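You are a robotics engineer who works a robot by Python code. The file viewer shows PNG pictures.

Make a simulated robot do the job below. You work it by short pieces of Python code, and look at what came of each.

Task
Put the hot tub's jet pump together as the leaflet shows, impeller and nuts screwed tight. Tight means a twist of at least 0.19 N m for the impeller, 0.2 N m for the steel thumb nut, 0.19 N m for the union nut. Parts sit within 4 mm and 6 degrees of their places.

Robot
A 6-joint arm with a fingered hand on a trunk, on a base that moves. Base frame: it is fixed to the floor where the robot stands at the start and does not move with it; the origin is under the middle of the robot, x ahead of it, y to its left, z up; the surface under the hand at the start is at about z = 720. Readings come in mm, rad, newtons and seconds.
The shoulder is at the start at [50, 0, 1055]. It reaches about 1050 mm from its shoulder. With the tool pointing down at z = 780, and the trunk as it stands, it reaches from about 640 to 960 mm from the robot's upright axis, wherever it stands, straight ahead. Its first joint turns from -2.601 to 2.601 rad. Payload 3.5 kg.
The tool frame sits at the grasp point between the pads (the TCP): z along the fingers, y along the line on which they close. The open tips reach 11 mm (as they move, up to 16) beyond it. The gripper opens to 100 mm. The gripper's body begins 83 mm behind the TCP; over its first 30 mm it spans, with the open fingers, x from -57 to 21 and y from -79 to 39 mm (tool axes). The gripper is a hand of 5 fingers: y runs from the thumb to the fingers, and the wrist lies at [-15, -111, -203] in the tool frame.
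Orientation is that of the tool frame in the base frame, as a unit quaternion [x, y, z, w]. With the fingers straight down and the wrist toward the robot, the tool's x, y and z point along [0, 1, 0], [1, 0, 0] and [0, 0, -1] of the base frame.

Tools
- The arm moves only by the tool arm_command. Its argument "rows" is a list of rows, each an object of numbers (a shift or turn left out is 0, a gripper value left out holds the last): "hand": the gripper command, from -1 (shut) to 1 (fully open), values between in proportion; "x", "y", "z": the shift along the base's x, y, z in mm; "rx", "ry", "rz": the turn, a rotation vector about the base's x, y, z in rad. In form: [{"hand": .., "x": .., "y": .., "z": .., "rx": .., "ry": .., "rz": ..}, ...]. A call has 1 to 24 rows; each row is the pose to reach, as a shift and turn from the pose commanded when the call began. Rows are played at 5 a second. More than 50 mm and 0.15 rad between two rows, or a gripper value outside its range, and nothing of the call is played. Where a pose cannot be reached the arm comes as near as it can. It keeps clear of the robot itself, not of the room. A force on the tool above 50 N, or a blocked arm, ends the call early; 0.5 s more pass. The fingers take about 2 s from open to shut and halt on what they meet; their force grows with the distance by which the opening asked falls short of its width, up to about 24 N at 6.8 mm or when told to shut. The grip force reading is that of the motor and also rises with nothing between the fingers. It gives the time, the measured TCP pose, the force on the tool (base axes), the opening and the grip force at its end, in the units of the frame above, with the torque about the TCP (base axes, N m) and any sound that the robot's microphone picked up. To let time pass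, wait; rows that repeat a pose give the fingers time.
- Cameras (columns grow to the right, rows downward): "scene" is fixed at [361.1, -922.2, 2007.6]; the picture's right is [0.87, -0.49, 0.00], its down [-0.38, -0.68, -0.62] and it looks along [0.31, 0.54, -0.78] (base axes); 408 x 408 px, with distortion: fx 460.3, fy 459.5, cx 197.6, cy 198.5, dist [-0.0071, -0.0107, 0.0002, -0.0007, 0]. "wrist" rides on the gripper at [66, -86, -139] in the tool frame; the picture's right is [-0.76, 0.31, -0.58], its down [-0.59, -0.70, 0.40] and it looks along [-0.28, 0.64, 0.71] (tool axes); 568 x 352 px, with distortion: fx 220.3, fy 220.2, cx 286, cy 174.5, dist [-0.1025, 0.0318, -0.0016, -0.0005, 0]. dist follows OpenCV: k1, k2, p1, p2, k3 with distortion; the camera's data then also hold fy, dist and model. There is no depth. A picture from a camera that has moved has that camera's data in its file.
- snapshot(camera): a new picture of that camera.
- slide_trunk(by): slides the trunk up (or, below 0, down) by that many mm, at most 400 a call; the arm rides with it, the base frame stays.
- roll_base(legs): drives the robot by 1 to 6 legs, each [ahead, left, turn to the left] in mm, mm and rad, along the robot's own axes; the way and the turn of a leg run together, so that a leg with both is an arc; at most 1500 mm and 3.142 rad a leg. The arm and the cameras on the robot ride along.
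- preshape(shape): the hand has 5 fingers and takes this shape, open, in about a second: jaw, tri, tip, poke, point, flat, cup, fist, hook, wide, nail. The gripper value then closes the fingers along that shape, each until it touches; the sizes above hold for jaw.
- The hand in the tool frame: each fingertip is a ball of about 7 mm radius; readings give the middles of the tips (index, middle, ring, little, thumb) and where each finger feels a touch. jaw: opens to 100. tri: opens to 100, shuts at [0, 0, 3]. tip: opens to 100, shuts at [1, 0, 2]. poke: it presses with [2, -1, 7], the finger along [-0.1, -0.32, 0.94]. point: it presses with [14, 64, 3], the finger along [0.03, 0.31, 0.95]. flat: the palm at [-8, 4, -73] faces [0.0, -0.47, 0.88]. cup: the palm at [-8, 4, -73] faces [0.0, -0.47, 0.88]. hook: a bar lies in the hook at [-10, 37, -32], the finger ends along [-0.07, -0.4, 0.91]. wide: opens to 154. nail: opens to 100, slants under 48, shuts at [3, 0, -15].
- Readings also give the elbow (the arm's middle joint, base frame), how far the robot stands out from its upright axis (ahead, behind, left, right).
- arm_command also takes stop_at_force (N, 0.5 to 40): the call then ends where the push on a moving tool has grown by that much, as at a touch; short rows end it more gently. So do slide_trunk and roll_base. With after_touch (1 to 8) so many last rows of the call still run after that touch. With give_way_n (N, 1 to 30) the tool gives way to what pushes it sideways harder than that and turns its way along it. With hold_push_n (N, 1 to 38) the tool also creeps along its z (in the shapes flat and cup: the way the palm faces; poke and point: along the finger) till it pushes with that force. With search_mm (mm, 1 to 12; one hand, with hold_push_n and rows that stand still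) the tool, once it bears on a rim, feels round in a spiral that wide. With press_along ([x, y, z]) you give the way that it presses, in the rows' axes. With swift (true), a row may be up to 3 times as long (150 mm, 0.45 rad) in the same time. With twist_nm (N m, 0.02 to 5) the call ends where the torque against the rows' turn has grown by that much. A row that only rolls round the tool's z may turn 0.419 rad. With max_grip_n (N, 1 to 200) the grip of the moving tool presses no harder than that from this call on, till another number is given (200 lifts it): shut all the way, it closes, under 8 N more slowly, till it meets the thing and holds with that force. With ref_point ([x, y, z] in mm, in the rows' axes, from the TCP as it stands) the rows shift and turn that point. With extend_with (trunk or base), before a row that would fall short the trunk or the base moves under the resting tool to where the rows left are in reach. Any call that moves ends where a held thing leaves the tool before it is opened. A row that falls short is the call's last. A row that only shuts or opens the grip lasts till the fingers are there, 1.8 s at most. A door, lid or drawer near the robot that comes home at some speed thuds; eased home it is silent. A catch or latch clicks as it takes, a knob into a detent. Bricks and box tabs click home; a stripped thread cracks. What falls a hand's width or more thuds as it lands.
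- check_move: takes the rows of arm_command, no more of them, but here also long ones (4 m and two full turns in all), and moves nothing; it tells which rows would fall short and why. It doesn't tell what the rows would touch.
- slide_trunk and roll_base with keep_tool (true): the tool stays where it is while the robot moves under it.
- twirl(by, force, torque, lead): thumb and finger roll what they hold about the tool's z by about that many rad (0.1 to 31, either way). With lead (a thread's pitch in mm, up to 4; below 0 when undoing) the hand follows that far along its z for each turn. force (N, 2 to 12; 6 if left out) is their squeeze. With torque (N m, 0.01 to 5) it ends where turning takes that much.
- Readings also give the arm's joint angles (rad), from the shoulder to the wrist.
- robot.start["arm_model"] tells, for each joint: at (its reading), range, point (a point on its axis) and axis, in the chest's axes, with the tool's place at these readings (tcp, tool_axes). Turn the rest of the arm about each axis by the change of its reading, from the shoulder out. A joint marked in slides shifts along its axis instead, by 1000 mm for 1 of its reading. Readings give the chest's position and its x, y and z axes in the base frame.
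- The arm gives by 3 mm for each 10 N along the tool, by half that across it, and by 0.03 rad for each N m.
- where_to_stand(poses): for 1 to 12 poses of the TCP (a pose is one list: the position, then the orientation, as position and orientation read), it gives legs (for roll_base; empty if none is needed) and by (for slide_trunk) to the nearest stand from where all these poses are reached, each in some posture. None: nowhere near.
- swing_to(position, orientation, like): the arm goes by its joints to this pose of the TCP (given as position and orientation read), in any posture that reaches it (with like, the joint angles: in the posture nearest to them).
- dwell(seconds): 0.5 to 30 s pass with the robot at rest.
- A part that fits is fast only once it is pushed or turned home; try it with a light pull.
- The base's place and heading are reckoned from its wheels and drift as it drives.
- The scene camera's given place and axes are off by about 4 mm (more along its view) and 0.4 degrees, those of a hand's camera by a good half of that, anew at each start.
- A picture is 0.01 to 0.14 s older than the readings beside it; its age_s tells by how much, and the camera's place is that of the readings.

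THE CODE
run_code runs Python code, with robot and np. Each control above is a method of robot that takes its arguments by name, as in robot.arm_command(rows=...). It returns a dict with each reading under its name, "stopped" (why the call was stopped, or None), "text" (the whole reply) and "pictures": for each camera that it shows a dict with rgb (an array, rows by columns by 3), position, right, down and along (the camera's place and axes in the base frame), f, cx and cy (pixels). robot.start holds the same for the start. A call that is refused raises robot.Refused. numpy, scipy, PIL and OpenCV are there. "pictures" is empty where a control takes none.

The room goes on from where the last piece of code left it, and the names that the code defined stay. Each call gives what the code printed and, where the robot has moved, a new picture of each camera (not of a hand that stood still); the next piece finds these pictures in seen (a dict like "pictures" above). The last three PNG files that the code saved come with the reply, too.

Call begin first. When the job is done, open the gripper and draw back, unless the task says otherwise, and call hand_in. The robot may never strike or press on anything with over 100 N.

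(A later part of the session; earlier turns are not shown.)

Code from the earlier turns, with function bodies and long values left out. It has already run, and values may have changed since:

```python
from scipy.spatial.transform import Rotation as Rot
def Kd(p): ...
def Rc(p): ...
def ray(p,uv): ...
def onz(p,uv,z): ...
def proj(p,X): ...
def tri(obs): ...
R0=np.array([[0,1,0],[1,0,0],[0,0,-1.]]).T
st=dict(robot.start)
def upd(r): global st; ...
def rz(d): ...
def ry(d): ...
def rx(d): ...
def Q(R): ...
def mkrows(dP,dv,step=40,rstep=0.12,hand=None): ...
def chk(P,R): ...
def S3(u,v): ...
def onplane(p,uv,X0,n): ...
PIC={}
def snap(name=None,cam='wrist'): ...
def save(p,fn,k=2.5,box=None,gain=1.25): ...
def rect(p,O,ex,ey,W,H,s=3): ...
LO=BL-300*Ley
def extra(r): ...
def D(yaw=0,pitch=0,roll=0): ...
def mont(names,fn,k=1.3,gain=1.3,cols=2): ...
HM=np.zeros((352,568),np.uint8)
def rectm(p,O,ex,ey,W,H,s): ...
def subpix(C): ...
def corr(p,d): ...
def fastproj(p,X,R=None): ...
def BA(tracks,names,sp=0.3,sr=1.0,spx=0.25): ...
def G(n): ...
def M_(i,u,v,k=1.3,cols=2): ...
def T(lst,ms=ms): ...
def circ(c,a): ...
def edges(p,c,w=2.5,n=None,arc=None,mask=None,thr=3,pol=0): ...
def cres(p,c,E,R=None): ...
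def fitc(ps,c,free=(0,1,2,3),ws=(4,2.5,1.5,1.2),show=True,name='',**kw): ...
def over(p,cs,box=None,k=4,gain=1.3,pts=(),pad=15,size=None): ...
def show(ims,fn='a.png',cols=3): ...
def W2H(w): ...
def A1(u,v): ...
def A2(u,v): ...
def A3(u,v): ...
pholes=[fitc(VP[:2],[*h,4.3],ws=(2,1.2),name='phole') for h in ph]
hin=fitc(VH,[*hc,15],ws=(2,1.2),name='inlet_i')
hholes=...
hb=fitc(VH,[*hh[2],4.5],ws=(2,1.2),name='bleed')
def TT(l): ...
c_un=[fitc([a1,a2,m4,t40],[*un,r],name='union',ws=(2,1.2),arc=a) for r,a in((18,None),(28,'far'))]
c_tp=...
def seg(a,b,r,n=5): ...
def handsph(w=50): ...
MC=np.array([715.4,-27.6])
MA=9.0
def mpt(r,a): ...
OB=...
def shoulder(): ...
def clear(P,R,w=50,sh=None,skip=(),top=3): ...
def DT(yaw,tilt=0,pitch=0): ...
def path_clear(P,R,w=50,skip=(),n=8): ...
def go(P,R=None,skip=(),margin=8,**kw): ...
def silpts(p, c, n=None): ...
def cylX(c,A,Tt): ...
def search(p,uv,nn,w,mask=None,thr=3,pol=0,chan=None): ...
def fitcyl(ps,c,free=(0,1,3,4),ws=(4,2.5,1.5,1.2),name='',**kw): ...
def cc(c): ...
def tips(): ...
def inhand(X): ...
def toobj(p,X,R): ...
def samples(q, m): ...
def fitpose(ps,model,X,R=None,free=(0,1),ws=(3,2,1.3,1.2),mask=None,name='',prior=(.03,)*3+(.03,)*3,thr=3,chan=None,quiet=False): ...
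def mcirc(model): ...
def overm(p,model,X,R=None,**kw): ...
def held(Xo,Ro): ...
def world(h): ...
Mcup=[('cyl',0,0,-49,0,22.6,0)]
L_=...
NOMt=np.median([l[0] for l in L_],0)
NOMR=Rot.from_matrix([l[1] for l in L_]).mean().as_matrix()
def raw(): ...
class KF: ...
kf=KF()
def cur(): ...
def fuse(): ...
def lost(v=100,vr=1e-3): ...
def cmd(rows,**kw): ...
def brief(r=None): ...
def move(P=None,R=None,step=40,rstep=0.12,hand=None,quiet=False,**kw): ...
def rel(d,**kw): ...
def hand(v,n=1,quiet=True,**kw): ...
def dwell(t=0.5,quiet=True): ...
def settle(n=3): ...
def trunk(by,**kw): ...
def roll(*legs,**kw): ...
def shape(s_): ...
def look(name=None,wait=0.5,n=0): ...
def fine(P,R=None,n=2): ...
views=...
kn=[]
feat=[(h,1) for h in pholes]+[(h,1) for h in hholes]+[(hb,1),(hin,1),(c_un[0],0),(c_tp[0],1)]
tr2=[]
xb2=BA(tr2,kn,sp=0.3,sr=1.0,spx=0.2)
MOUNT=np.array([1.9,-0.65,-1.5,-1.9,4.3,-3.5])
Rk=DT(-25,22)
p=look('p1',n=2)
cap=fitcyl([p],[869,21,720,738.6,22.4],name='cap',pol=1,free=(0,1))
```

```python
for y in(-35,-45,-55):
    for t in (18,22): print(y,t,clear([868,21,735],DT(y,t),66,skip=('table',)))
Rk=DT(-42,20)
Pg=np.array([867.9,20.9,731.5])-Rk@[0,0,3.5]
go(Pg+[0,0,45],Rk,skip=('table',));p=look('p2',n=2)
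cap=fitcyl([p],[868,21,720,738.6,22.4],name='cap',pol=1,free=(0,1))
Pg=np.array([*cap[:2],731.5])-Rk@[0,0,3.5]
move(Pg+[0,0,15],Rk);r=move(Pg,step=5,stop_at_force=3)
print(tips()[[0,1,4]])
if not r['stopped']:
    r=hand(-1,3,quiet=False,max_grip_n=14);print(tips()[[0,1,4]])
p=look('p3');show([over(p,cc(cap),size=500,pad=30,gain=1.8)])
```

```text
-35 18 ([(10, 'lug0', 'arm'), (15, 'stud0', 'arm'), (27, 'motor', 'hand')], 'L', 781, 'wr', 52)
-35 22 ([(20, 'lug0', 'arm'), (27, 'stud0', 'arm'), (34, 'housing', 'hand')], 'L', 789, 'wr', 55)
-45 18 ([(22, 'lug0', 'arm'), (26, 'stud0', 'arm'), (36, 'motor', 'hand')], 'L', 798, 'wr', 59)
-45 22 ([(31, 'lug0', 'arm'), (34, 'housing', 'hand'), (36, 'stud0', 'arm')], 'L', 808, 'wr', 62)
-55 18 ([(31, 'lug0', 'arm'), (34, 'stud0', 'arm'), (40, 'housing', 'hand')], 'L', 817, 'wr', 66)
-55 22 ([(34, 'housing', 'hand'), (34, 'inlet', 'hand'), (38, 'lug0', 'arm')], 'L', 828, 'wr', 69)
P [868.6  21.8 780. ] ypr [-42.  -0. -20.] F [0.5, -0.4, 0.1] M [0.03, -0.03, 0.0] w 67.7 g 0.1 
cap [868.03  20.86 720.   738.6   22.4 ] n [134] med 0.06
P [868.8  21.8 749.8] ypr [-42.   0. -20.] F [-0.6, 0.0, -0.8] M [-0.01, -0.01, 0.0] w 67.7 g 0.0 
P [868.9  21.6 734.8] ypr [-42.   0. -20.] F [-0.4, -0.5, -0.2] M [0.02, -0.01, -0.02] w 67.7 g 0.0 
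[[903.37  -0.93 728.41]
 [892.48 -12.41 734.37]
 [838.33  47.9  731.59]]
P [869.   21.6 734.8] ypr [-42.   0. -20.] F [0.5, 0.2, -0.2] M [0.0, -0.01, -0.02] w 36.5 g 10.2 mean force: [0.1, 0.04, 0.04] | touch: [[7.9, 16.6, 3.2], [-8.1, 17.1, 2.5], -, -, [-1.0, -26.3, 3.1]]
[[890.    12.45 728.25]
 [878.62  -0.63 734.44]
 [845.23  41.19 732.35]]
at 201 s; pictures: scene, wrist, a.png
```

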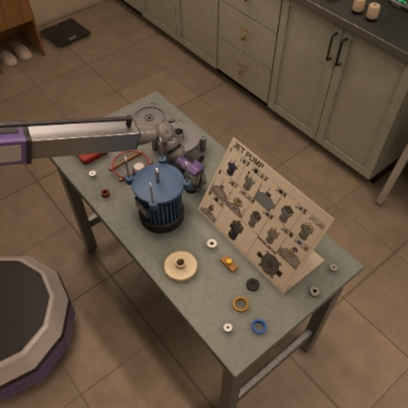

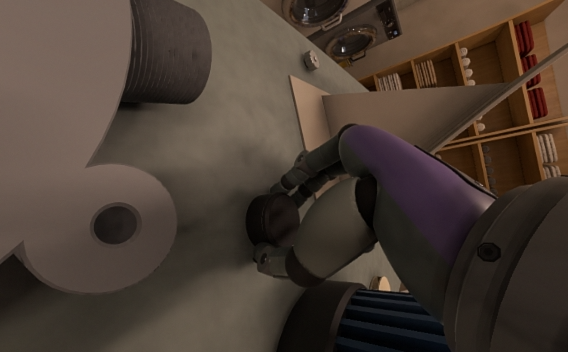

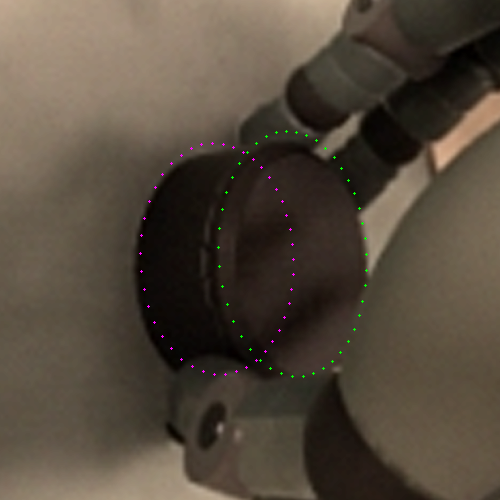

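```python
hand(-1,3,quiet=False)
Mcap=[('cyl',0,0,0,18.6,22.4,1)]
p=look('p4');Xo,Ro=fitpose(p,Mcap,[866.5,22.5,720],free=(0,1),name='on table');h0=held(Xo,Ro);print(h0[0])
rel([0,0,24],step=8);p=look('p5');Xo,Ro=fitpose(p,Mcap,*world(h0),free=(0,1),name='lifted');h0=held(Xo,Ro);print(h0[0])
go(cur()[0]+[0,10,110],skip=('table',));go([850,170,950],DT(-10,20))
Rk2=DT(9,20)
go([700,120,930],Rk2);p=look('p6',n=2)
Xo,Ro=fitpose(p,Mcap,*world(h0),free=(0,1),name='held');print(held(Xo,Ro)[0])
Xc,_=fitpose(p,Mcup,[699.8,82.5,864],name='cup')
show([overm(p,Mcap,Xo,Ro,size=500,pad=15,gain=1.8),overm(p,Mcup,Xc,size=500,pad=15,gain=1.8)])
```

```text
P [869.1  21.4 734.9] ypr [-42.   0. -20.] F [-0.6, 0.2, 0.4] M [0.01, 0.03, 0.0] w 36.0 g 9.3 mean force: [-0.22, -0.05, -0.47] | touch: [[7.4, 17.4, 3.4], [-8.4, 16.6, 3.7], -, -, [0.2, -25.7, 2.9]]
on table X [866.07  22.87 720.  ] axis [0. 0.] yaw 0.0 n [95] med 0.14
[ 4.18 -3.21 14.32]
P [869.   21.4 759. ] ypr [-42.   0. -20.] F [0.6, -0.1, -0.8] M [0.0, 0.0, -0.01] w 36.0 g 9.8 touch: [[7.4, 16.1, 3.7], [-7.9, 16.7, 2.9], -, -, [-0.2, -25.9, 3.0]]
lifted X [865.94  22.89 744.07] axis [-0. -0.] yaw -0.01 n [110] med 0.16
[ 4.21 -3.2  14.31]
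P [868.9  31.4 869.2] ypr [-42.    0.  -19.9] F [-0.4, -0.5, 0.1] M [-0.01, -0.05, -0.01] w 35.3 g 10.0 touch: [[8.1, 16.6, 3.5], [-8.2, 17.0, 2.5], -, -, [0.2, -25.8, 4.0]]
P [849.2 170.  950.2] ypr [-10.  -0. -20.] F [-0.3, -0.7, -0.7] M [0.0, 0.01, 0.02] w 34.5 g 9.8 touch: [[7.6, 17.6, 3.8], [-7.8, 16.2, 4.0], -, -, [0.2, -25.9, 2.6]]
P [700.5 120.5 930. ] ypr [  9.   -0.1 -20.1] F [0.9, 0.1, -0.5] M [0.0, 0.02, 0.01] w 33.2 g 9.5 touch: [[6.9, 16.6, 3.8], [-7.4, 17.0, 3.8], -, -, [-1.2, -25.9, 3.3]]
held X [697.15 118.52 914.22] axis [-0.1  0.1] yaw 50.95 n [79] med 0.13
[ 4.24 -3.54 14.3 ]
cup X [699.01  82.79 864.  ] axis [0. 0.] yaw 0.0 n [110] med 0.12
at 211 s; pictures: scene, wrist, a.png
```

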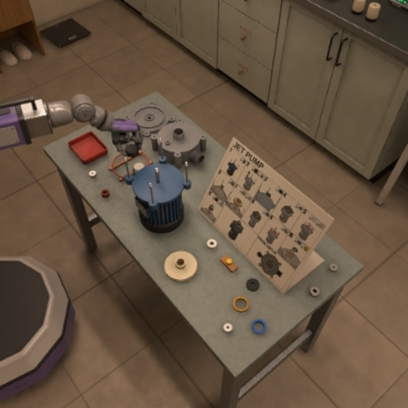

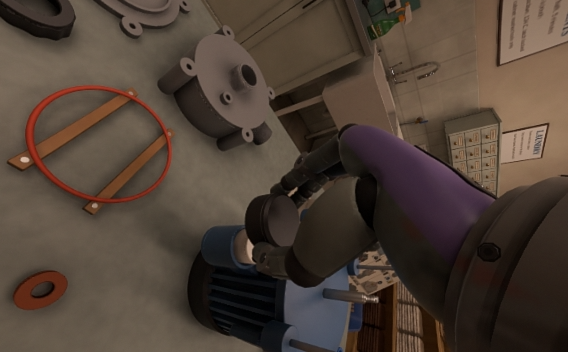

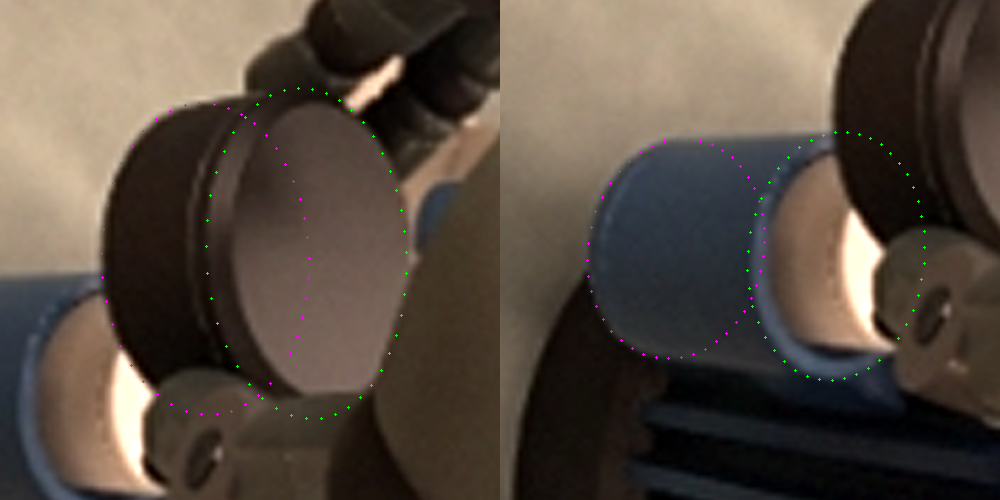

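```python
h0=held(Xo,Ro)
def tcp_for(h,X,R): return np.array(X,float)-R@h[0]
go(tcp_for(h0,[699.4,82.7,890],Rk2),Rk2,skip=('cup',));p=look('p7',n=1)
Xo,Ro=fitpose(p,Mcap,*world(h0),free=(0,1),name='held');Xc,_=fitpose(p,Mcup,[699.5,82.5,864],name='cup')
d=(Xc-Xo)[:2];print(d)
if np.abs(d).max()<2.5:
    rel([*(d*.7),-4]);r=rel([0,0,-28],step=2.5,stop_at_force=3)
    print('cap bottom',world(h0)[0])
p=look('p8');show([over(G(n),[],(180,160,320,290),k=4,gain=1.8) for n in('p7','p8')])
```

```text
P [702.9  84.2 905. ] ypr [  9.  -0. -20.] F [-0.5, 0.6, 0.5] M [-0.02, 0.01, 0.01] w 33.2 g 9.9 touch: [[6.9, 16.7, 4.5], [-8.3, 16.9, 4.5], -, -, [-0.4, -25.6, 2.7]]
held X [699.72  82.69 890.06] axis [-0.   0.1] yaw 50.98 n [70] med 0.17
cup X [699.74  81.91 864.  ] axis [0. 0.] yaw 0.0 n [140] med 0.12
[ 0.02 -0.78]
P [703.   83.6 901. ] ypr [  8.9  -0.  -20. ] F [-0.6, -0.2, -0.8] M [-0.02, 0.02, -0.01] w 33.2 g 9.7 touch: [[6.7, 17.0, 4.5], [-7.8, 17.1, 3.8], -, -, [-0.8, -25.9, 2.6]]
P [703.2  83.8 880. ] ypr [  8.9  -0.  -20.1] F [0.3, 0.0, 0.0] M [-0.02, 0.01, -0.01] w 34.3 g 12.0 touch: [[7.3, 17.3, 4.2], [-9.3, 16.1, 2.9], -, -, [-1.5, -25.8, 3.2]] | heard: snap | stopped in row 11: force
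cap bottom [699.88  82.35 865.12]
at 217 s; pictures: scene, wrist, a.png
```

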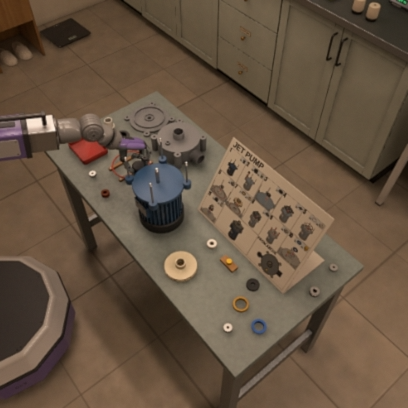

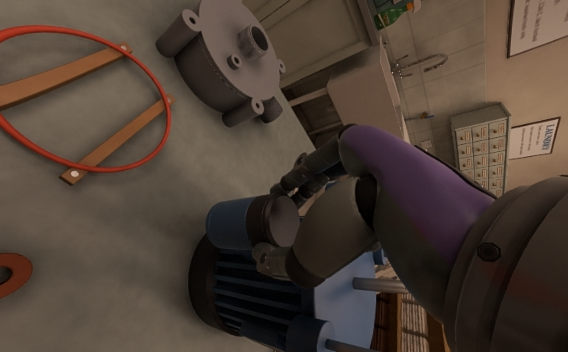

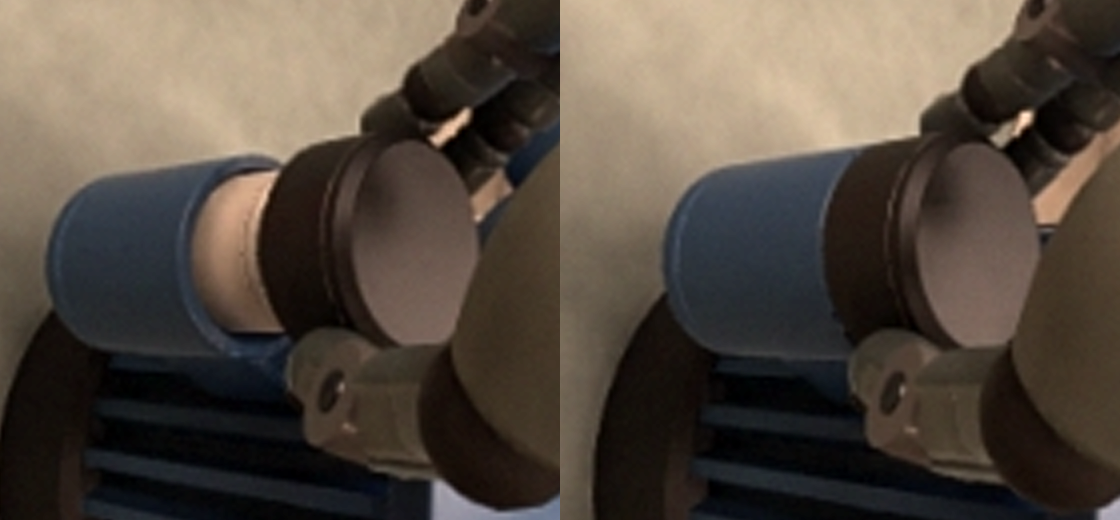

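```python
rel([0,0,-3],step=1,stop_at_force=5)
hand(W2H(58),3,quiet=False)
rel([0,5,40],step=15);p=look('p9')
OB['cup']=(*mpt(112.5,90),800,884,24)
go([700,190,1000],Rk2);go([780,150,1090],D(0))
roll((-20,-300,0.006))
for yaw in (9,-20,30):
  print(yaw,clear([*MC,915],D(yaw),50,sh=(40,-85,1153),skip=('motor','shaft')))
show([over(p,[],(150,160,320,310),k=4,gain=1.8)])
```

```text
P [703.5  84.  880. ] ypr [  8.9  -0.  -20.1] F [0.5, 0.4, 0.9] M [-0.01, -0.02, 0.02] w 34.2 g 14.0 touch: [[7.6, 16.9, 4.0], [-8.1, 16.7, 4.2], -, -, [0.0, -25.7, 2.5]] | stopped in row 3: force
P [703.5  84.1 879.8] ypr [  8.9  -0.  -20. ] F [0.8, 0.3, -0.1] M [-0.02, -0.06, -0.01] w 59.5 g 0.1 mean force: [0.39, -0.21, 0.51]
P [703.3  89.3 919.9] ypr [  8.9  -0.  -20. ] F [-0.1, 0.4, 0.8] M [-0.01, 0.02, 0.01] w 59.3 g 0.0 
P [699.9 189.6 999.6] ypr [  9.   0. -20.] F [-0.9, 0.4, 1.0] M [-0.01, -0.02, 0.01] w 59.3 g 0.0 
P [ 779.8  150.1 1090. ] ypr [0. 0. 0.] F [0.0, 0.8, 0.5] M [-0.02, 0.0, -0.02] w 59.3 g 0.0 
P [ 759.4 -150.3 1089.1] ypr [ 0.2 -0.1  0.2] F [0.5, -0.6, 0.4] M [0.04, 0.03, -0.01] w 59.3 g 0.1 
base [-11.2, -82.2, -0.002]
9 ([(10, 'stud2', 'hand'), (33, 'stud3', 'hand'), (36, 'stud1', 'hand')], 'L', 570, 'wr', 50)
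-20 ([(17, 'stud1', 'hand'), (31, 'lug1', 'hand'), (31, 'stud2', 'hand')], 'L', 573, 'wr', 55)
30 ([(6, 'stud2', 'hand'), (27, 'stud3', 'hand'), (37, 'lug2', 'hand')], 'L', 588, 'wr', 56)
at 227 s; pictures: scene, wrist, a.png
```

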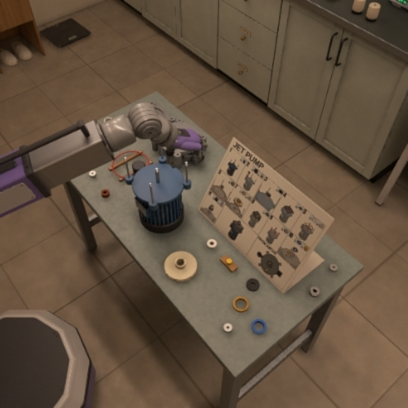

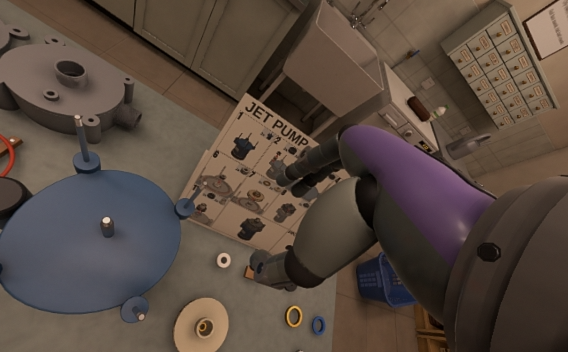

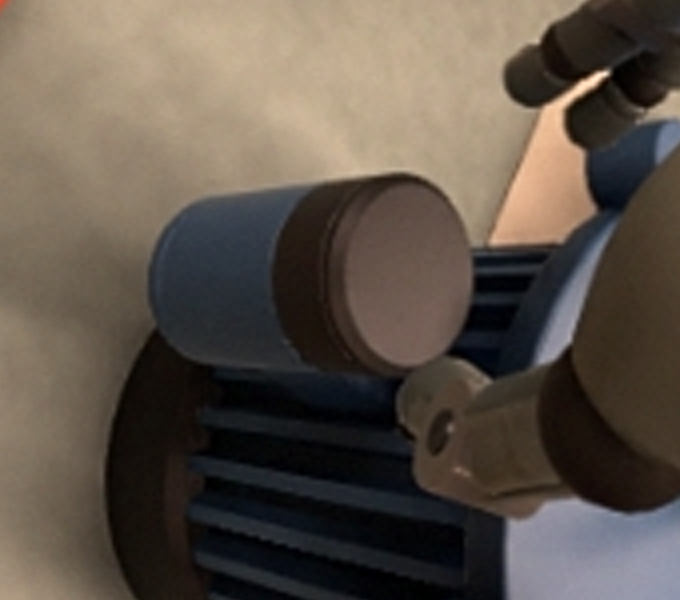

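```python
hand(W2H(100))
mn=[]
for i,(P,R) in enumerate([((745,-100,1050),D(0)),((725,-90,1050),D(-50)),((770,-40,1050),D(45)),((730,-70,1040),D(-10,15))]):
    go(P,R,quiet=True);look(f'n{i}',n=3);mn.append(f'n{i}')
V=[G(n) for n in mn]
X,_=fitpose(V,[('c',0,0,0,82.8,None,0)],[*MC,906.3],ws=(6,4,2,1.2),mask=HM,name='disc')
dd=X[:2]-MC
disc=fitc(V,[*X,82.8],ws=(2,1.2),name='disc',mask=HM)
lugs=[fitc(V,[*(mpt(93,45+90*i)+dd),916,13],ws=(2,1.2),name='lug',mask=HM) for i in range(4)]
tps=[fitc(V,[*l[:2],1006,2],ws=(2,1.2),name='tip',mask=HM,pol=-1) for l in lugs]
sh=fitc(V,[*disc[:2],969,3],ws=(2,1.2),name='shaft',mask=HM,pol=-1)
show([over(p,[disc,sh]+lugs+tps,(0,80,330,352),k=2.2) for p in V],cols=2)
```

```text
disc X [716.49 -34.91 906.3 ] axis [0. 0.] yaw 0.0 n [181, 105, 172, 147] med 0.47
disc [717.42 -34.88 899.59  84.36] n [123, 83, 126, 129] med 0.19
lug [772.87  40.83 912.14  13.38] n [44, 64, 36, 41] med 0.2
lug [642.12  19.73 916.68  13.08] n [78, 0, 56, 52] med 0.28
lug [ 662.38 -111.3   910.55   13.54] n [51, 0, 34, 0] med 0.2
lug [792.13 -89.53 914.1   13.17] n [34, 40, 7, 33] med 0.19
tip [ 772.42   40.41 1003.89    1.92] n [16, 15, 16, 16] med 0.14
tip [ 641.71   19.97 1004.62    1.98] n [0, 0, 10, 16] med 0.08
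tip [ 662.21 -109.89 1005.43    1.73] n [8, 0, 0, 0] med 0.01
tip [ 792.54  -90.11 1004.2     1.72] n [16, 16, 0, 0] med 0.13
shaft [717.36 -34.99 965.79   2.98] n [16, 16, 16, 16] med 0.12
at 253 s; pictures: scene, wrist, a.png
```

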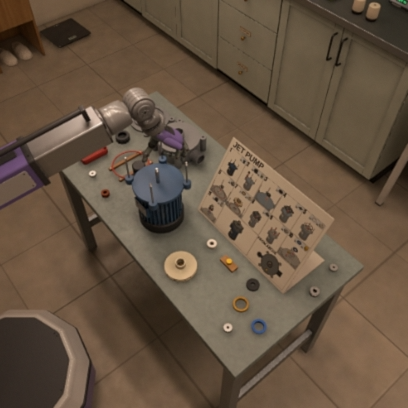

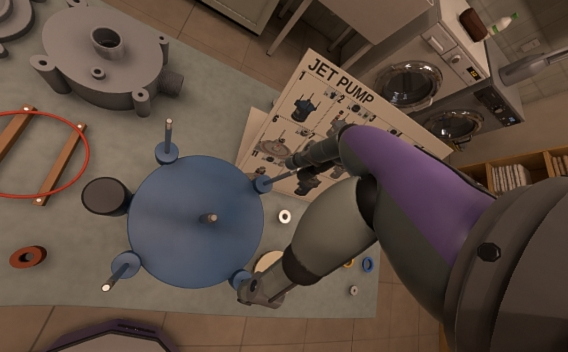

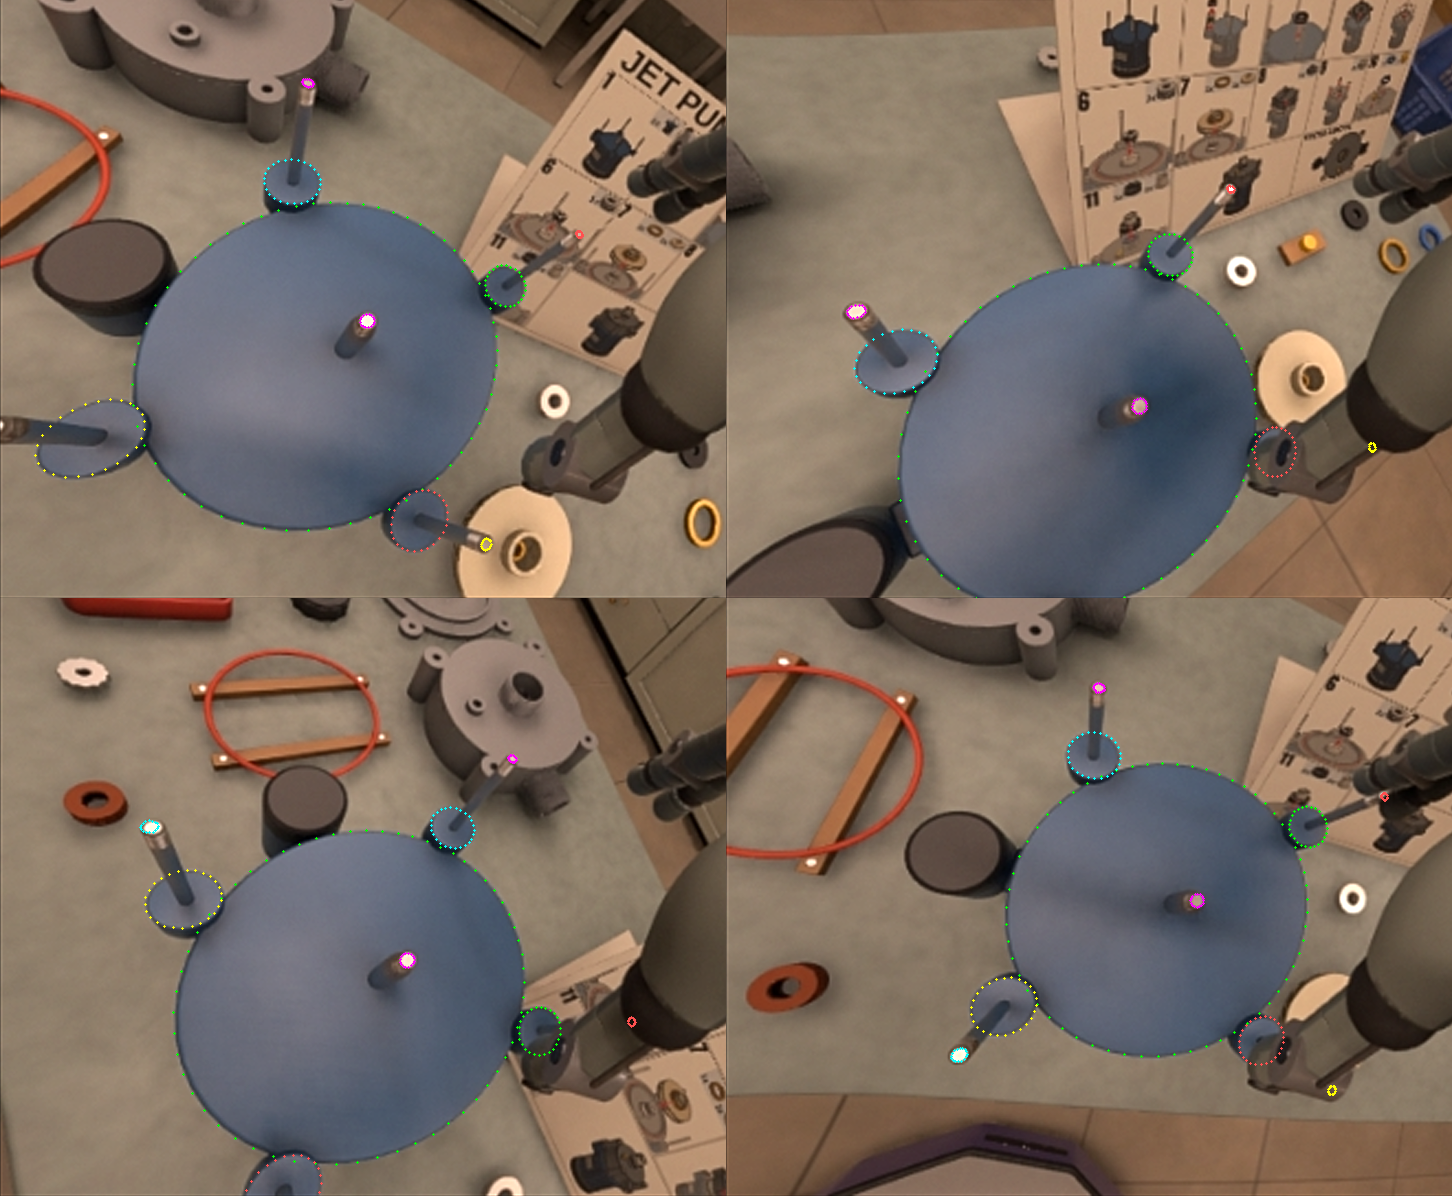

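```python
def setmotor(x,y,a=None):
    global MC,MA,LO
    d=np.array([x,y])-MC;MC=np.array([x,y],float)
    if a is not None: MA=a
    for k,v in list(OB.items()): OB[k]=(v[0]+d[0],v[1]+d[1],*v[2:])
    LO=LO+[*d,0]
setmotor(717.3,-35.0,8.85)
hand(W2H(60))
go([760,-330,1060],D(-20))
go([815,-430,830],D(-20));p=look('s1',n=1)
Xs=np.array([842,-419.,720])
go(Xs+[0,0,50],D(-20));p2=look('s2',n=2)
sl=fitcyl([p,p2],[*Xs[:2],720,727,20.5],pol=1,name='slinger',ws=(5,3,2,1.2))
slh=fitc([p,p2],[*sl[:2],sl[3],6.5],name='hole',free=(0,1,3),ws=(2,1.2),arc='near')
show([over(q,cc(sl)+[slh],size=500,pad=15,gain=2) for q in(p,p2)])
```

```text
P [ 760.2 -330.1 1060.3] ypr [-20.    0.1   0.1] F [-0.1, -1.1, -0.1] M [-0.02, 0.04, 0.0] w 59.8 g 0.1 
P [ 815.1 -430.4  830.1] ypr [-20.1  -0.    0.1] F [0.5, -0.1, -0.2] M [0.0, 0.0, -0.01] w 59.8 g 0.0 
P [ 842.1 -419.1  770. ] ypr [-19.9  -0.    0. ] F [-0.5, -0.5, 0.4] M [0.01, -0.03, -0.02] w 59.8 g 0.0 
slinger [ 839.03 -419.47  720.    729.4    20.65] n [85, 100] med 0.17
hole [ 838.2  -418.66  729.4     5.8 ] n [8, 10] med 0.11
at 265 s; pictures: scene, wrist, a.png
```

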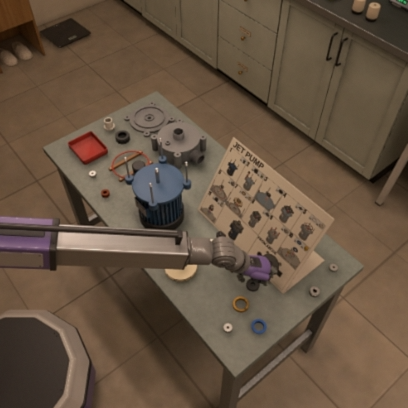

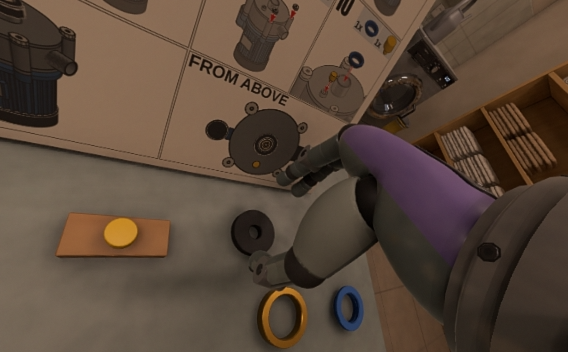

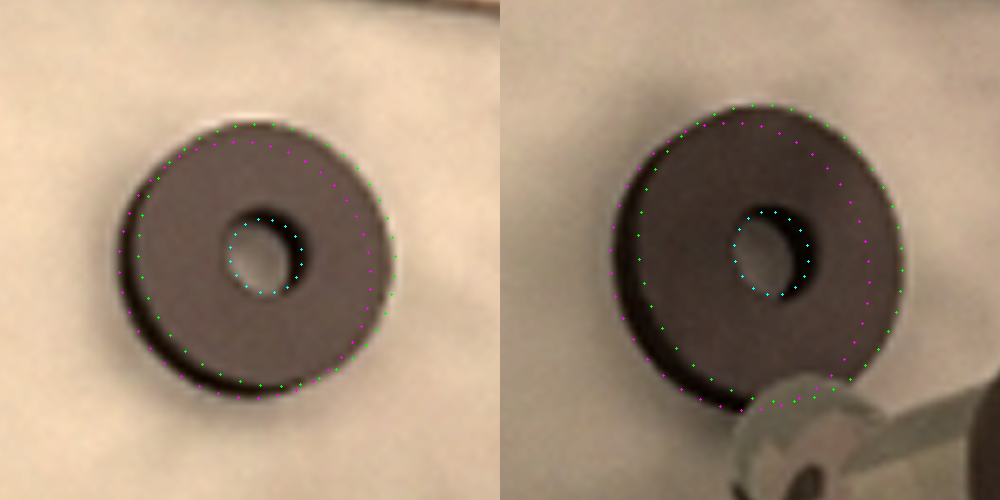

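```python
Rs=D(-20)
Pg=np.array([839,-419.5,738])+Rs@[0,2,0]
move(Pg,Rs,step=15)
r=rel([0,0,-10],step=1,stop_at_force=2.5)
dwell(0.5,quiet=False);print(tips()[[0,1,4]], raw()[0])
```

```text
P [ 840.7 -420.1  738. ] ypr [-20.  -0.   0.] F [-0.3, -0.1, -0.6] M [0.02, 0.03, -0.03] w 59.8 g 0.0 
P [ 840.5 -420.1  731.2] ypr [-20.   0.   0.] F [0.0, 0.1, 1.0] M [0.07, 0.03, 0.0] w 59.8 g 0.1 touch: [-, -, -, -, [4.1, -41.3, 11.1]] | stopped in row 10: force
P [ 840.4 -420.2  731.2] ypr [-20.  -0.   0.] F [0.6, 0.6, 0.2] M [0.0, 0.03, -0.02] w 59.8 g 0.0 mean force: [0.05, -0.14, 0.86] | touch: [-, -, -, -, [4.1, -41.0, 12.0]]
[[ 878.52 -424.5   727.61]
 [ 872.24 -441.47  728.  ]
 [ 803.9  -406.73  728.8 ]] [ 840.  -420.5  731.2]
at 269 s; pictures: scene, wrist
```

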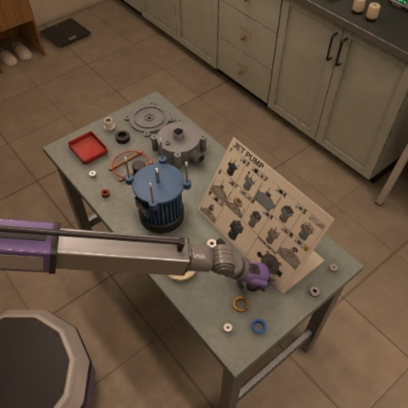

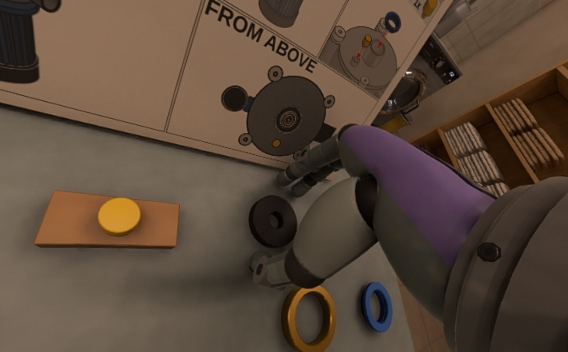

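```python
rel([0,0,0.6],quiet=True)
r=hand(-1,4,quiet=False,max_grip_n=12);print(st['fingertips'])
Msl=[('cyl',0,0,0,8.5,20.6,1),('c',0,0,8.5,6.6,None,0)]
p=look('s3');Xo,Ro=fitpose(p,Msl,[838,-419,720],name='table');h0=held(Xo,Ro);print(h0[0])
rel([0,0,24],step=8);p2=look('s4');Xo2,Ro2=fitpose(p2,Msl,*world(h0),name='lifted');print(held(Xo2,Ro2)[0])
show([overm(p,Msl,Xo,Ro,size=500,pad=15,gain=2),overm(p2,Msl,Xo2,Ro2,size=500,pad=15,gain=2)])
```

```text
P [ 840.2 -420.2  731.5] ypr [-20.  -0.   0.] F [0.4, -0.4, 0.7] M [0.01, -0.01, 0.01] w 32.5 g 12.9 mean force: [-0.01, 0.12, 0.87] | touch: [[6.3, 15.3, 4.3], [-8.4, 17.1, 4.0], -, -, [-1.0, -23.4, 2.5]]
[[8.1, 20.5, 3.7], [-8.8, 22.7, 4.1], [-23.1, -19.1, -47.9], [-31.0, -18.1, -58.1], [-0.3, -27.8, 3.1]]
table X [ 837.87 -419.85  720.  ] axis [0. 0.] yaw 0.0 n [139] med 0.23
[-0.45 -2.36 11.55]
P [ 840.4 -420.4  755.6] ypr [-20.  -0.   0.] F [-1.3, 0.6, -0.8] M [0.0, 0.03, 0.0] w 32.6 g 11.6 touch: [[7.0, 15.7, 4.2], [-8.2, 16.8, 4.1], -, -, [-1.4, -23.2, 3.2]]
lifted X [ 837.83 -419.94  743.96] axis [-0. -0.] yaw 0.01 n [139] med 0.18
[-0.43 -2.65 11.55]
at 273 s; pictures: scene, wrist, a.png
```

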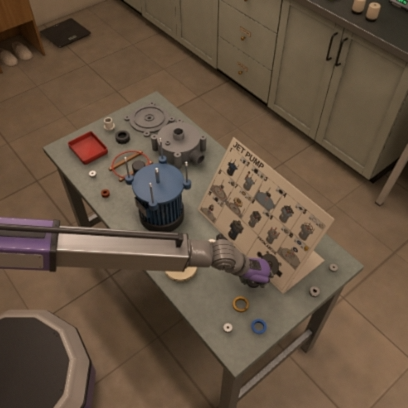

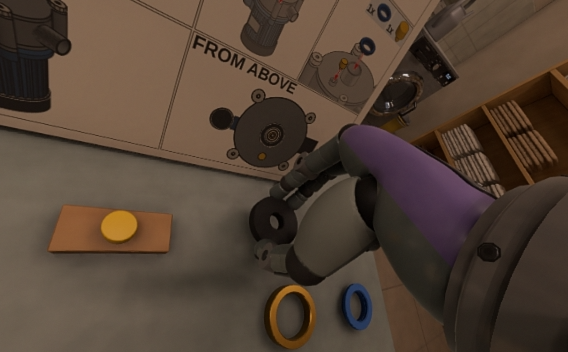

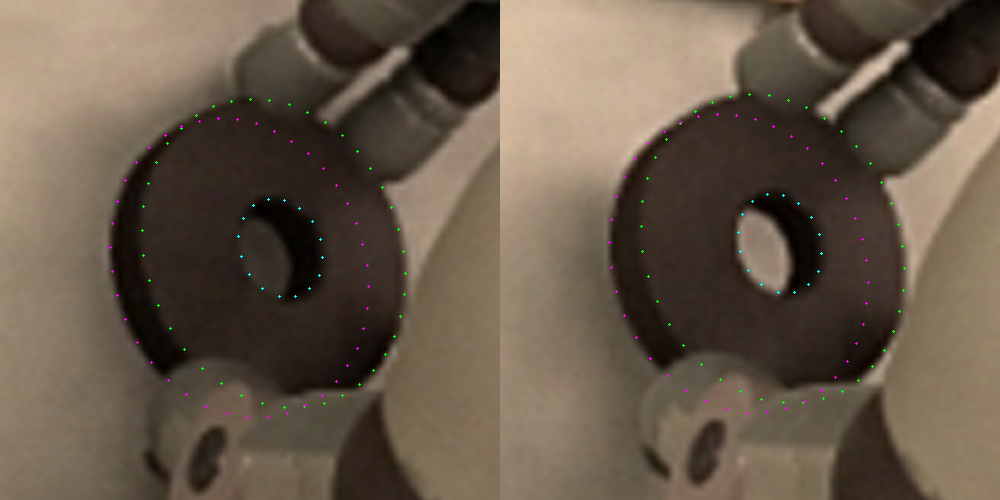

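```python
h0=held(Xo2,Ro2)
for y in(0,-5,-10,-15): print(y,clear([*MC,915],D(y),40,skip=('motor','shaft')))
Rm=D(-8)
go([800,-400,900]);go([760,-300,1050],Rm);go([*MC,1050],Rm)
go(tcp_for(h0,[*MC,1000],Rm),Rm);p=look('s5',n=2)
Msh=[('c',0,0,0,2.98,None,-1)]
Xo,Ro=fitpose(p,Msl,*world(h0),name='held');Xs,_=fitpose(p,Msh,[*MC,965.8],name='shaft',ws=(2,1.2))
show([over(p,[[*Xo[:2],Xo[2]+8.5,6.6],[*Xs,3],[*Xs[:2],902,5],[*Xs[:2],955,5]],(190,180,310,280),k=7,gain=1.6)])
```

```text
0 ([(17, 'stud2', 'hand'), (33, 'stud1', 'hand'), (36, 'stud3', 'hand')], 'L', 567, 'wr', 49)
-5 ([(22, 'stud2', 'hand'), (29, 'stud1', 'hand'), (39, 'lug1', 'hand')], 'L', 567, 'wr', 50)
-10 ([(25, 'stud1', 'hand'), (25, 'stud2', 'hand'), (37, 'lug1', 'hand')], 'L', 568, 'wr', 51)
-15 ([(21, 'stud1', 'hand'), (28, 'stud2', 'hand'), (36, 'lug1', 'hand')], 'L', 569, 'wr', 52)
P [ 800.  -400.   900.1] ypr [-20.   -0.    0.1] F [1.0, -0.2, -0.7] M [-0.02, 0.01, -0.01] w 31.7 g 12.3 touch: [[7.7, 15.7, 4.1], [-7.8, 17.3, 3.6], -, -, [-0.7, -22.8, 4.5]]
P [ 759.6 -299.5 1050. ] ypr [-8.1  0.1 -0. ] F [1.7, 0.0, 0.4] M [-0.01, 0.06, -0.01] w 32.0 g 11.8 touch: [[7.6, 15.5, 4.3], [-8.6, 17.0, 4.1], -, -, [0.6, -22.4, 3.8]]
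P [ 717.8  -35.  1049.9] ypr [-8.1  0.1 -0. ] F [-0.5, 0.1, 0.1] M [0.04, -0.01, -0.02] w 31.9 g 11.5 touch: [[7.0, 15.6, 3.8], [-7.7, 16.6, 4.1], -, -, [-0.5, -22.5, 4.2]]
P [ 720.   -35.  1011.1] ypr [-8.1  0.1 -0. ] F [1.2, -0.9, 0.0] M [0.0, 0.01, -0.03] w 31.8 g 12.3 touch: [[6.7, 14.7, 3.8], [-7.7, 17.4, 4.2], -, -, [-0.8, -23.7, 4.7]]
held X [ 716.58  -34.81 1000.2 ] axis [0.2 0.1] yaw 11.79 n [127] med 0.19
shaft X [717.3 -35.  965.8] axis [0. 0.] yaw 0.0 n [0] med 0.0
at 282 s; pictures: scene, wrist, a.png
```

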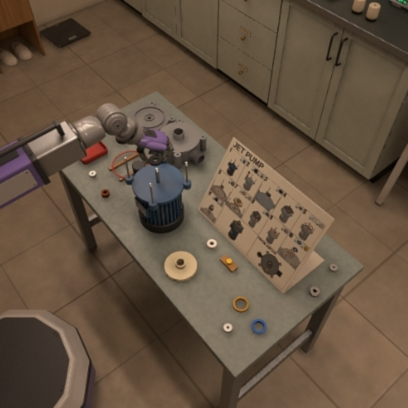

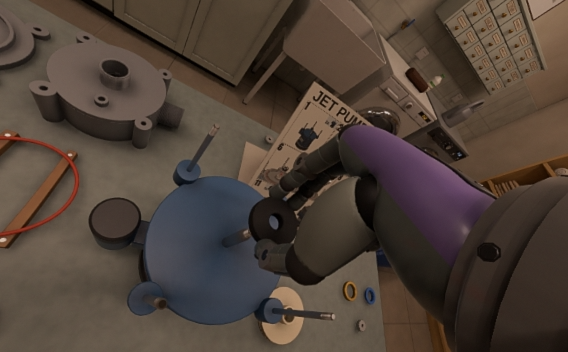

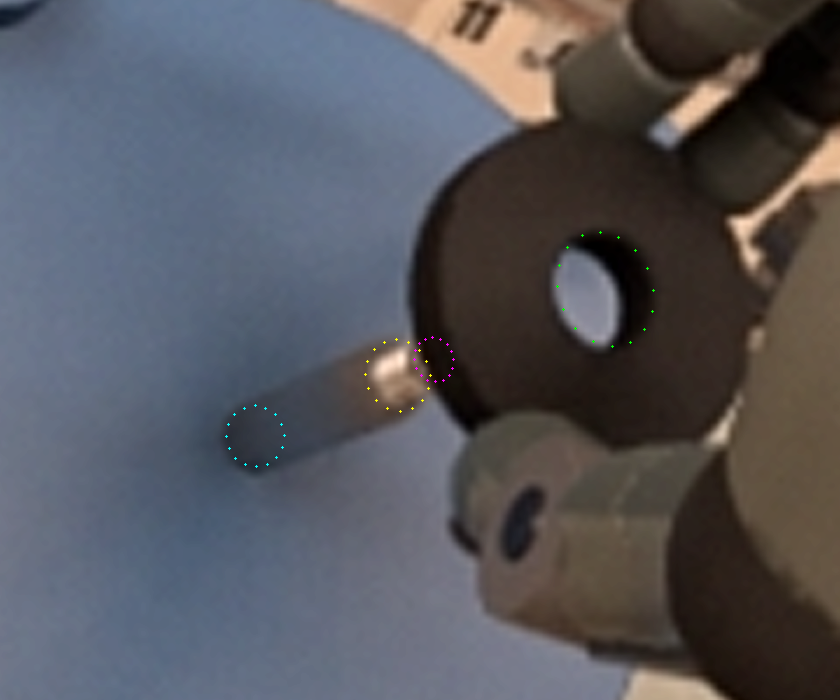

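```python
h0=held(Xo,Ro)
move(tcp_for(h0,[*MC,972],Rm),Rm,step=15)
r=rel([0,0,-24],step=2,stop_at_force=3);print(world(h0)[0])
p=look('s6')
if not r['stopped']:
    r=rel([0,0,-52],step=3,stop_at_force=3);print(world(h0)[0])
p2=look('s7')
show([over(q,[],(200,170,330,290),k=4.5,gain=1.6) for q in(p,p2)])
```

```text
P [720.4 -35.2 983.5] ypr [-8. -0.  0.] F [-0.1, 0.5, -1.1] M [-0.02, 0.02, -0.01] w 31.9 g 11.7 touch: [[7.9, 14.7, 4.2], [-8.2, 16.4, 3.1], -, -, [0.0, -24.0, 4.8]]
P [720.4 -35.4 959.5] ypr [-8. -0.  0.] F [-1.6, 0.7, 0.1] M [0.0, 0.01, 0.0] w 31.1 g 11.5 touch: [[7.6, 16.1, 4.5], [-8.5, 15.9, 3.7], -, -, [-0.1, -24.3, 4.4]]
[717.25 -35.15 947.93]
P [720.6 -35.4 923.5] ypr [-7.9 -0.   0. ] F [2.2, -0.4, 0.6] M [0.02, 0.13, 0.01] w 28.8 g 12.0 touch: [[6.3, 13.6, 4.7], [-8.0, 14.9, 3.6], -, -, [-2.5, -23.8, 9.2]] | stopped in row 15: force
[717.49 -35.11 911.97]
at 290 s; pictures: scene, wrist, a.png
```

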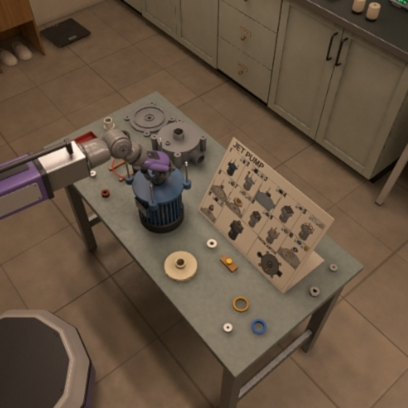

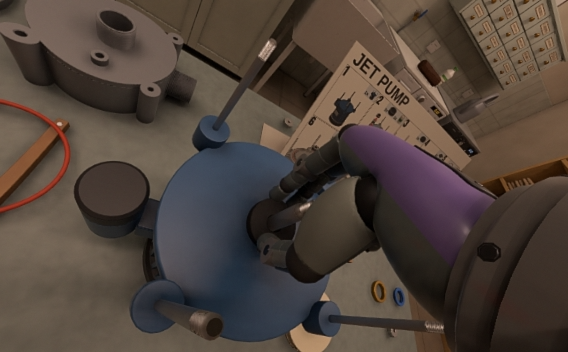

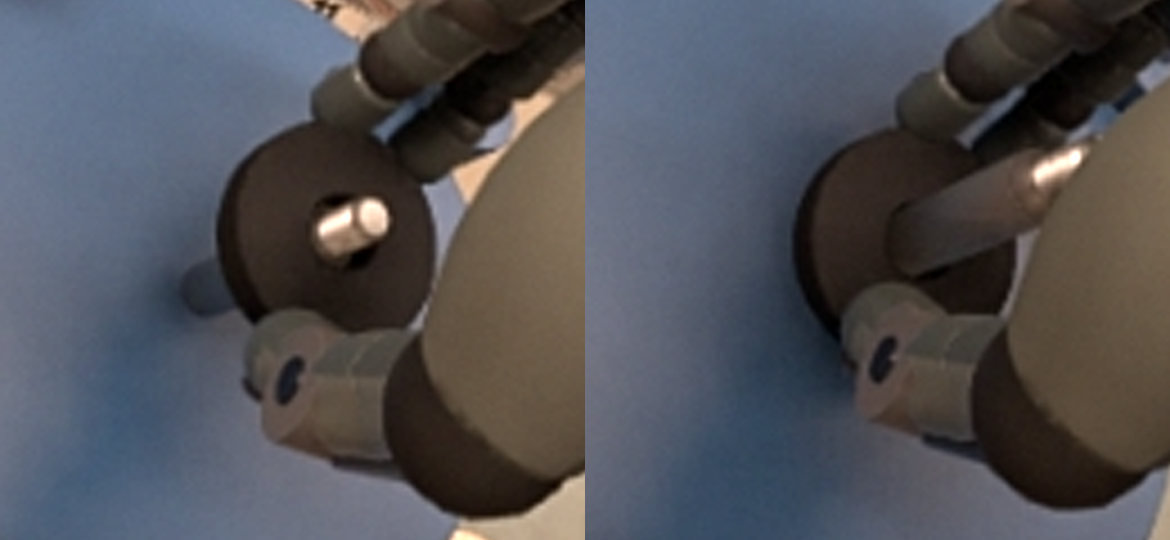

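```python
hand(W2H(52),3,quiet=False)
p=look('s8')
Xo,Ro=fitpose(p,Msl[:1],[*MC,905],free=(2,),name='slinger',ws=(5,3,2,1.2))
rel([0,0,60],step=20);p2=look('s9',n=1)
Xo2,Ro2=fitpose(p2,Msl[:1],Xo,free=(2,),name='slinger')
fitc([p2],[*MC,903,83],free=(2,3),name='disc',arc=(60,260))
show([overm(p,Msl,Xo,Ro,size=500,pad=25,gain=1.8),overm(p2,Msl,Xo2,Ro2,size=500,pad=25,gain=1.8)])
```

```text
P [720.7 -35.2 923.9] ypr [-7.9 -0.   0. ] F [-0.3, 0.6, -0.2] M [0.01, 0.03, -0.02] w 51.7 g 0.0 mean force: [0.73, 0.44, 0.58]
slinger X [717.3  -35.   902.76] axis [0. 0.] yaw 0.0 n [72] med 0.29
P [720.6 -35.1 984.1] ypr [-7.9 -0.   0. ] F [-0.7, 0.4, 0.3] M [0.01, 0.01, -0.04] w 51.7 g 0.0 
slinger X [717.3  -35.   903.27] axis [0. 0.] yaw 0.0 n [77] med 0.37
disc [717.3  -35.   901.07  83.44] n [51] med 0.18
at 295 s; pictures: scene, wrist, a.png
```

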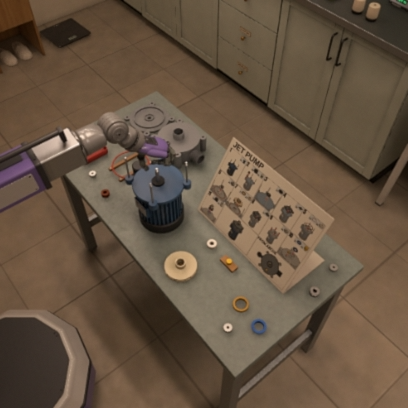

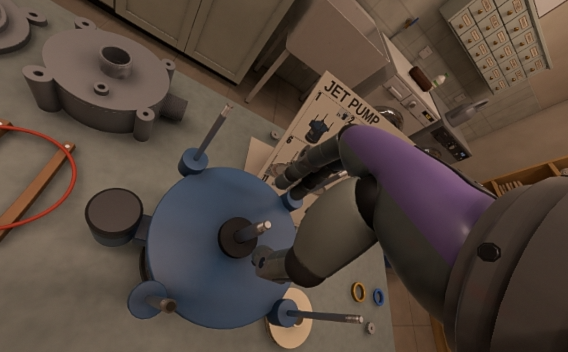

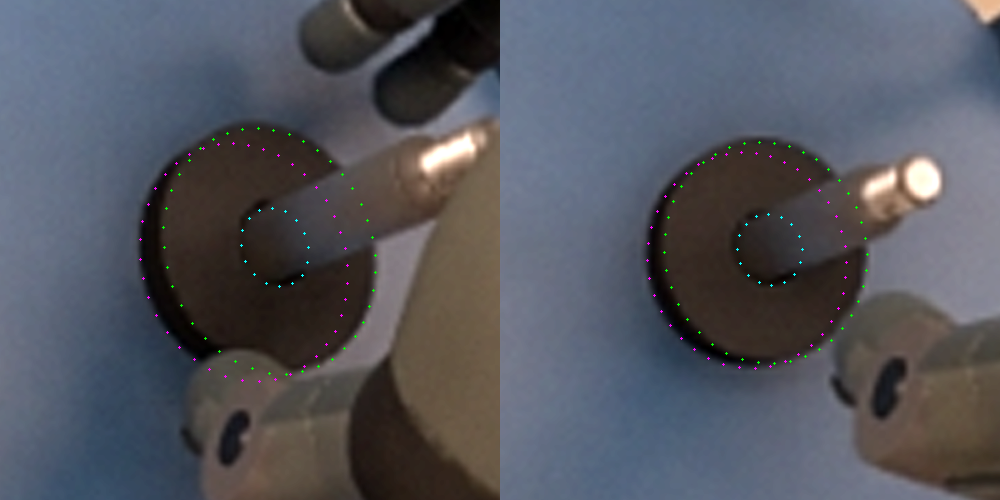

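```python
go([720,-35,1060],skip=('shaft',));go([760,20,1070],D(0))
roll((25,260,0))
shape('wide')
for v in(1,0.85,0.7,0.55):
    r=hand(v,3);print(v,r['gripper_width'],r['fingertips'])
hand(1,3)
```

```text
P [ 720.   -35.2 1060.2] ypr [-7.9 -0.1  0. ] F [0.6, 0.1, -0.7] M [-0.01, 0.02, 0.0] w 51.7 g 0.1 
P [ 759.9   19.8 1070. ] ypr [0. 0. 0.] F [0.2, -0.3, -0.3] M [0.0, -0.02, 0.02] w 51.7 g 0.0 
P [ 786.3  279.4 1070.6] ypr [ 0.1 -0.1  0.1] F [-0.2, -0.4, -0.6] M [0.01, -0.01, 0.03] w 51.7 g 0.0 
base [21.9, 184.0, -0.002]
1 153.2 [[6.3, 82.0, -19.7], [-11.0, 83.7, -15.7], [-27.9, 84.4, -20.9], [-46.9, 75.9, -43.1], [-0.2, -84.8, -13.7]]
0.85 141.9 [[5.8, 76.5, -15.1], [-11.1, 78.7, -10.7], [-27.9, 78.1, -14.5], [-45.7, 71.7, -37.0], [0.6, -79.4, -11.2]]
0.7 131.2 [[5.4, 71.2, -9.6], [-10.8, 73.8, -5.9], [-28.4, 72.8, -9.0], [-43.9, 67.1, -31.7], [0.2, -74.9, -3.9]]
0.55 119.3 [[6.3, 65.4, -5.7], [-10.9, 67.2, -1.6], [-28.0, 67.1, -4.9], [-43.7, 62.0, -28.6], [-0.1, -66.7, -2.0]]
at 307 s; pictures: scene, wrist
```

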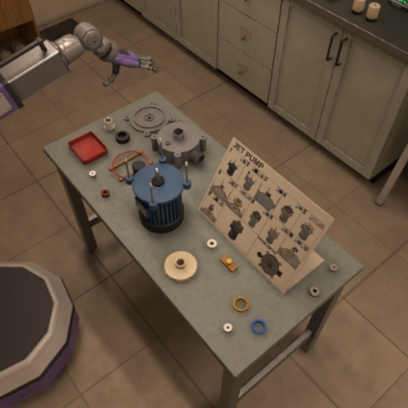

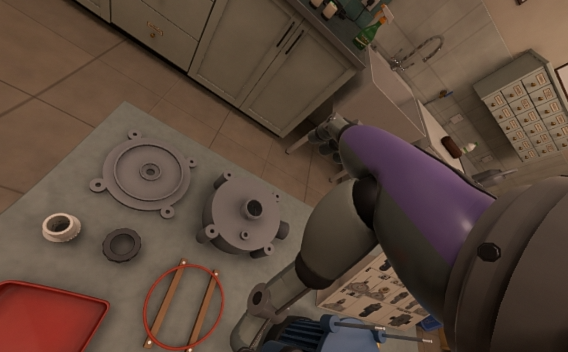

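```python
shape('tri');hand(W2H(100))
go([870,380,860],D(10));p1=look('q1',n=2)
go([900,400,800],D(10));p2=look('q2',n=2)
def plate_model(full=True):
    m=[('c',0,0,15.5,62.1,'far',1),('c',0,0,15.5,65,'near',-1)]
    for i in range(4):
        a=np.radians(45+90*i);m.append(('c',93.3*np.cos(a),93.3*np.sin(a),8.4,4,None,1))
    return m
Mpl=plate_model()
Xp,Rp=fitpose([p1,p2],Mpl[:2],[899,439,720],rz(12.5),free=(0,1),ws=(7,4,2),name='plate',mask=HM)
Xp,Rp=fitpose([p1,p2],Mpl,Xp,Rp,free=(0,1,2,5),name='plate',mask=HM)
bo=fitc([p1,p2],[*Xp[:2],733,20],free=(2,3),arc='near',ws=(2,1.2),name='boss top outer',pol=-1)
bi=fitc([p1,p2],[*Xp[:2],733,17],free=(2,3),arc='far',ws=(1.5,1.2),name='boss top inner',pol=1)
bh=fitc([p1,p2],[*Xp[:2],728,7.8],free=(2,3),ws=(1.5,1.2),name='hole',pol=1)
show([overm(p2,Mpl,Xp,Rp,size=700,pad=5,gain=1.5),over(p2,[bo,bi,bh],size=700,pad=8,gain=1.6)])
```

```text
P [869.9 379.9 859.6] ypr [10. -0. -0.] F [0.8, 0.1, -0.1] M [-0.04, 0.03, 0.01] w 98.2 g 0.0 
P [899.8 400.  800.3] ypr [10.  0. -0.] F [-0.3, 0.5, -0.9] M [0.01, -0.02, 0.0] w 98.2 g 0.0 
plate X [902.65 436.94 720.  ] axis [0. 0.] yaw 12.5 n [190, 182] med 0.18
plate X [902.37 436.89 720.93] axis [0. 0.] yaw 11.99 n [248, 218] med 0.14
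boss top outer [902.37 436.89 735.23  20.39] n [29, 37] med 0.08
boss top inner [902.37 436.89 732.67  18.06] n [28, 35] med 0.17
hole [902.37 436.89 728.06   7.77] n [24, 30] med 0.08
at 317 s; pictures: scene, wrist, a.png
```

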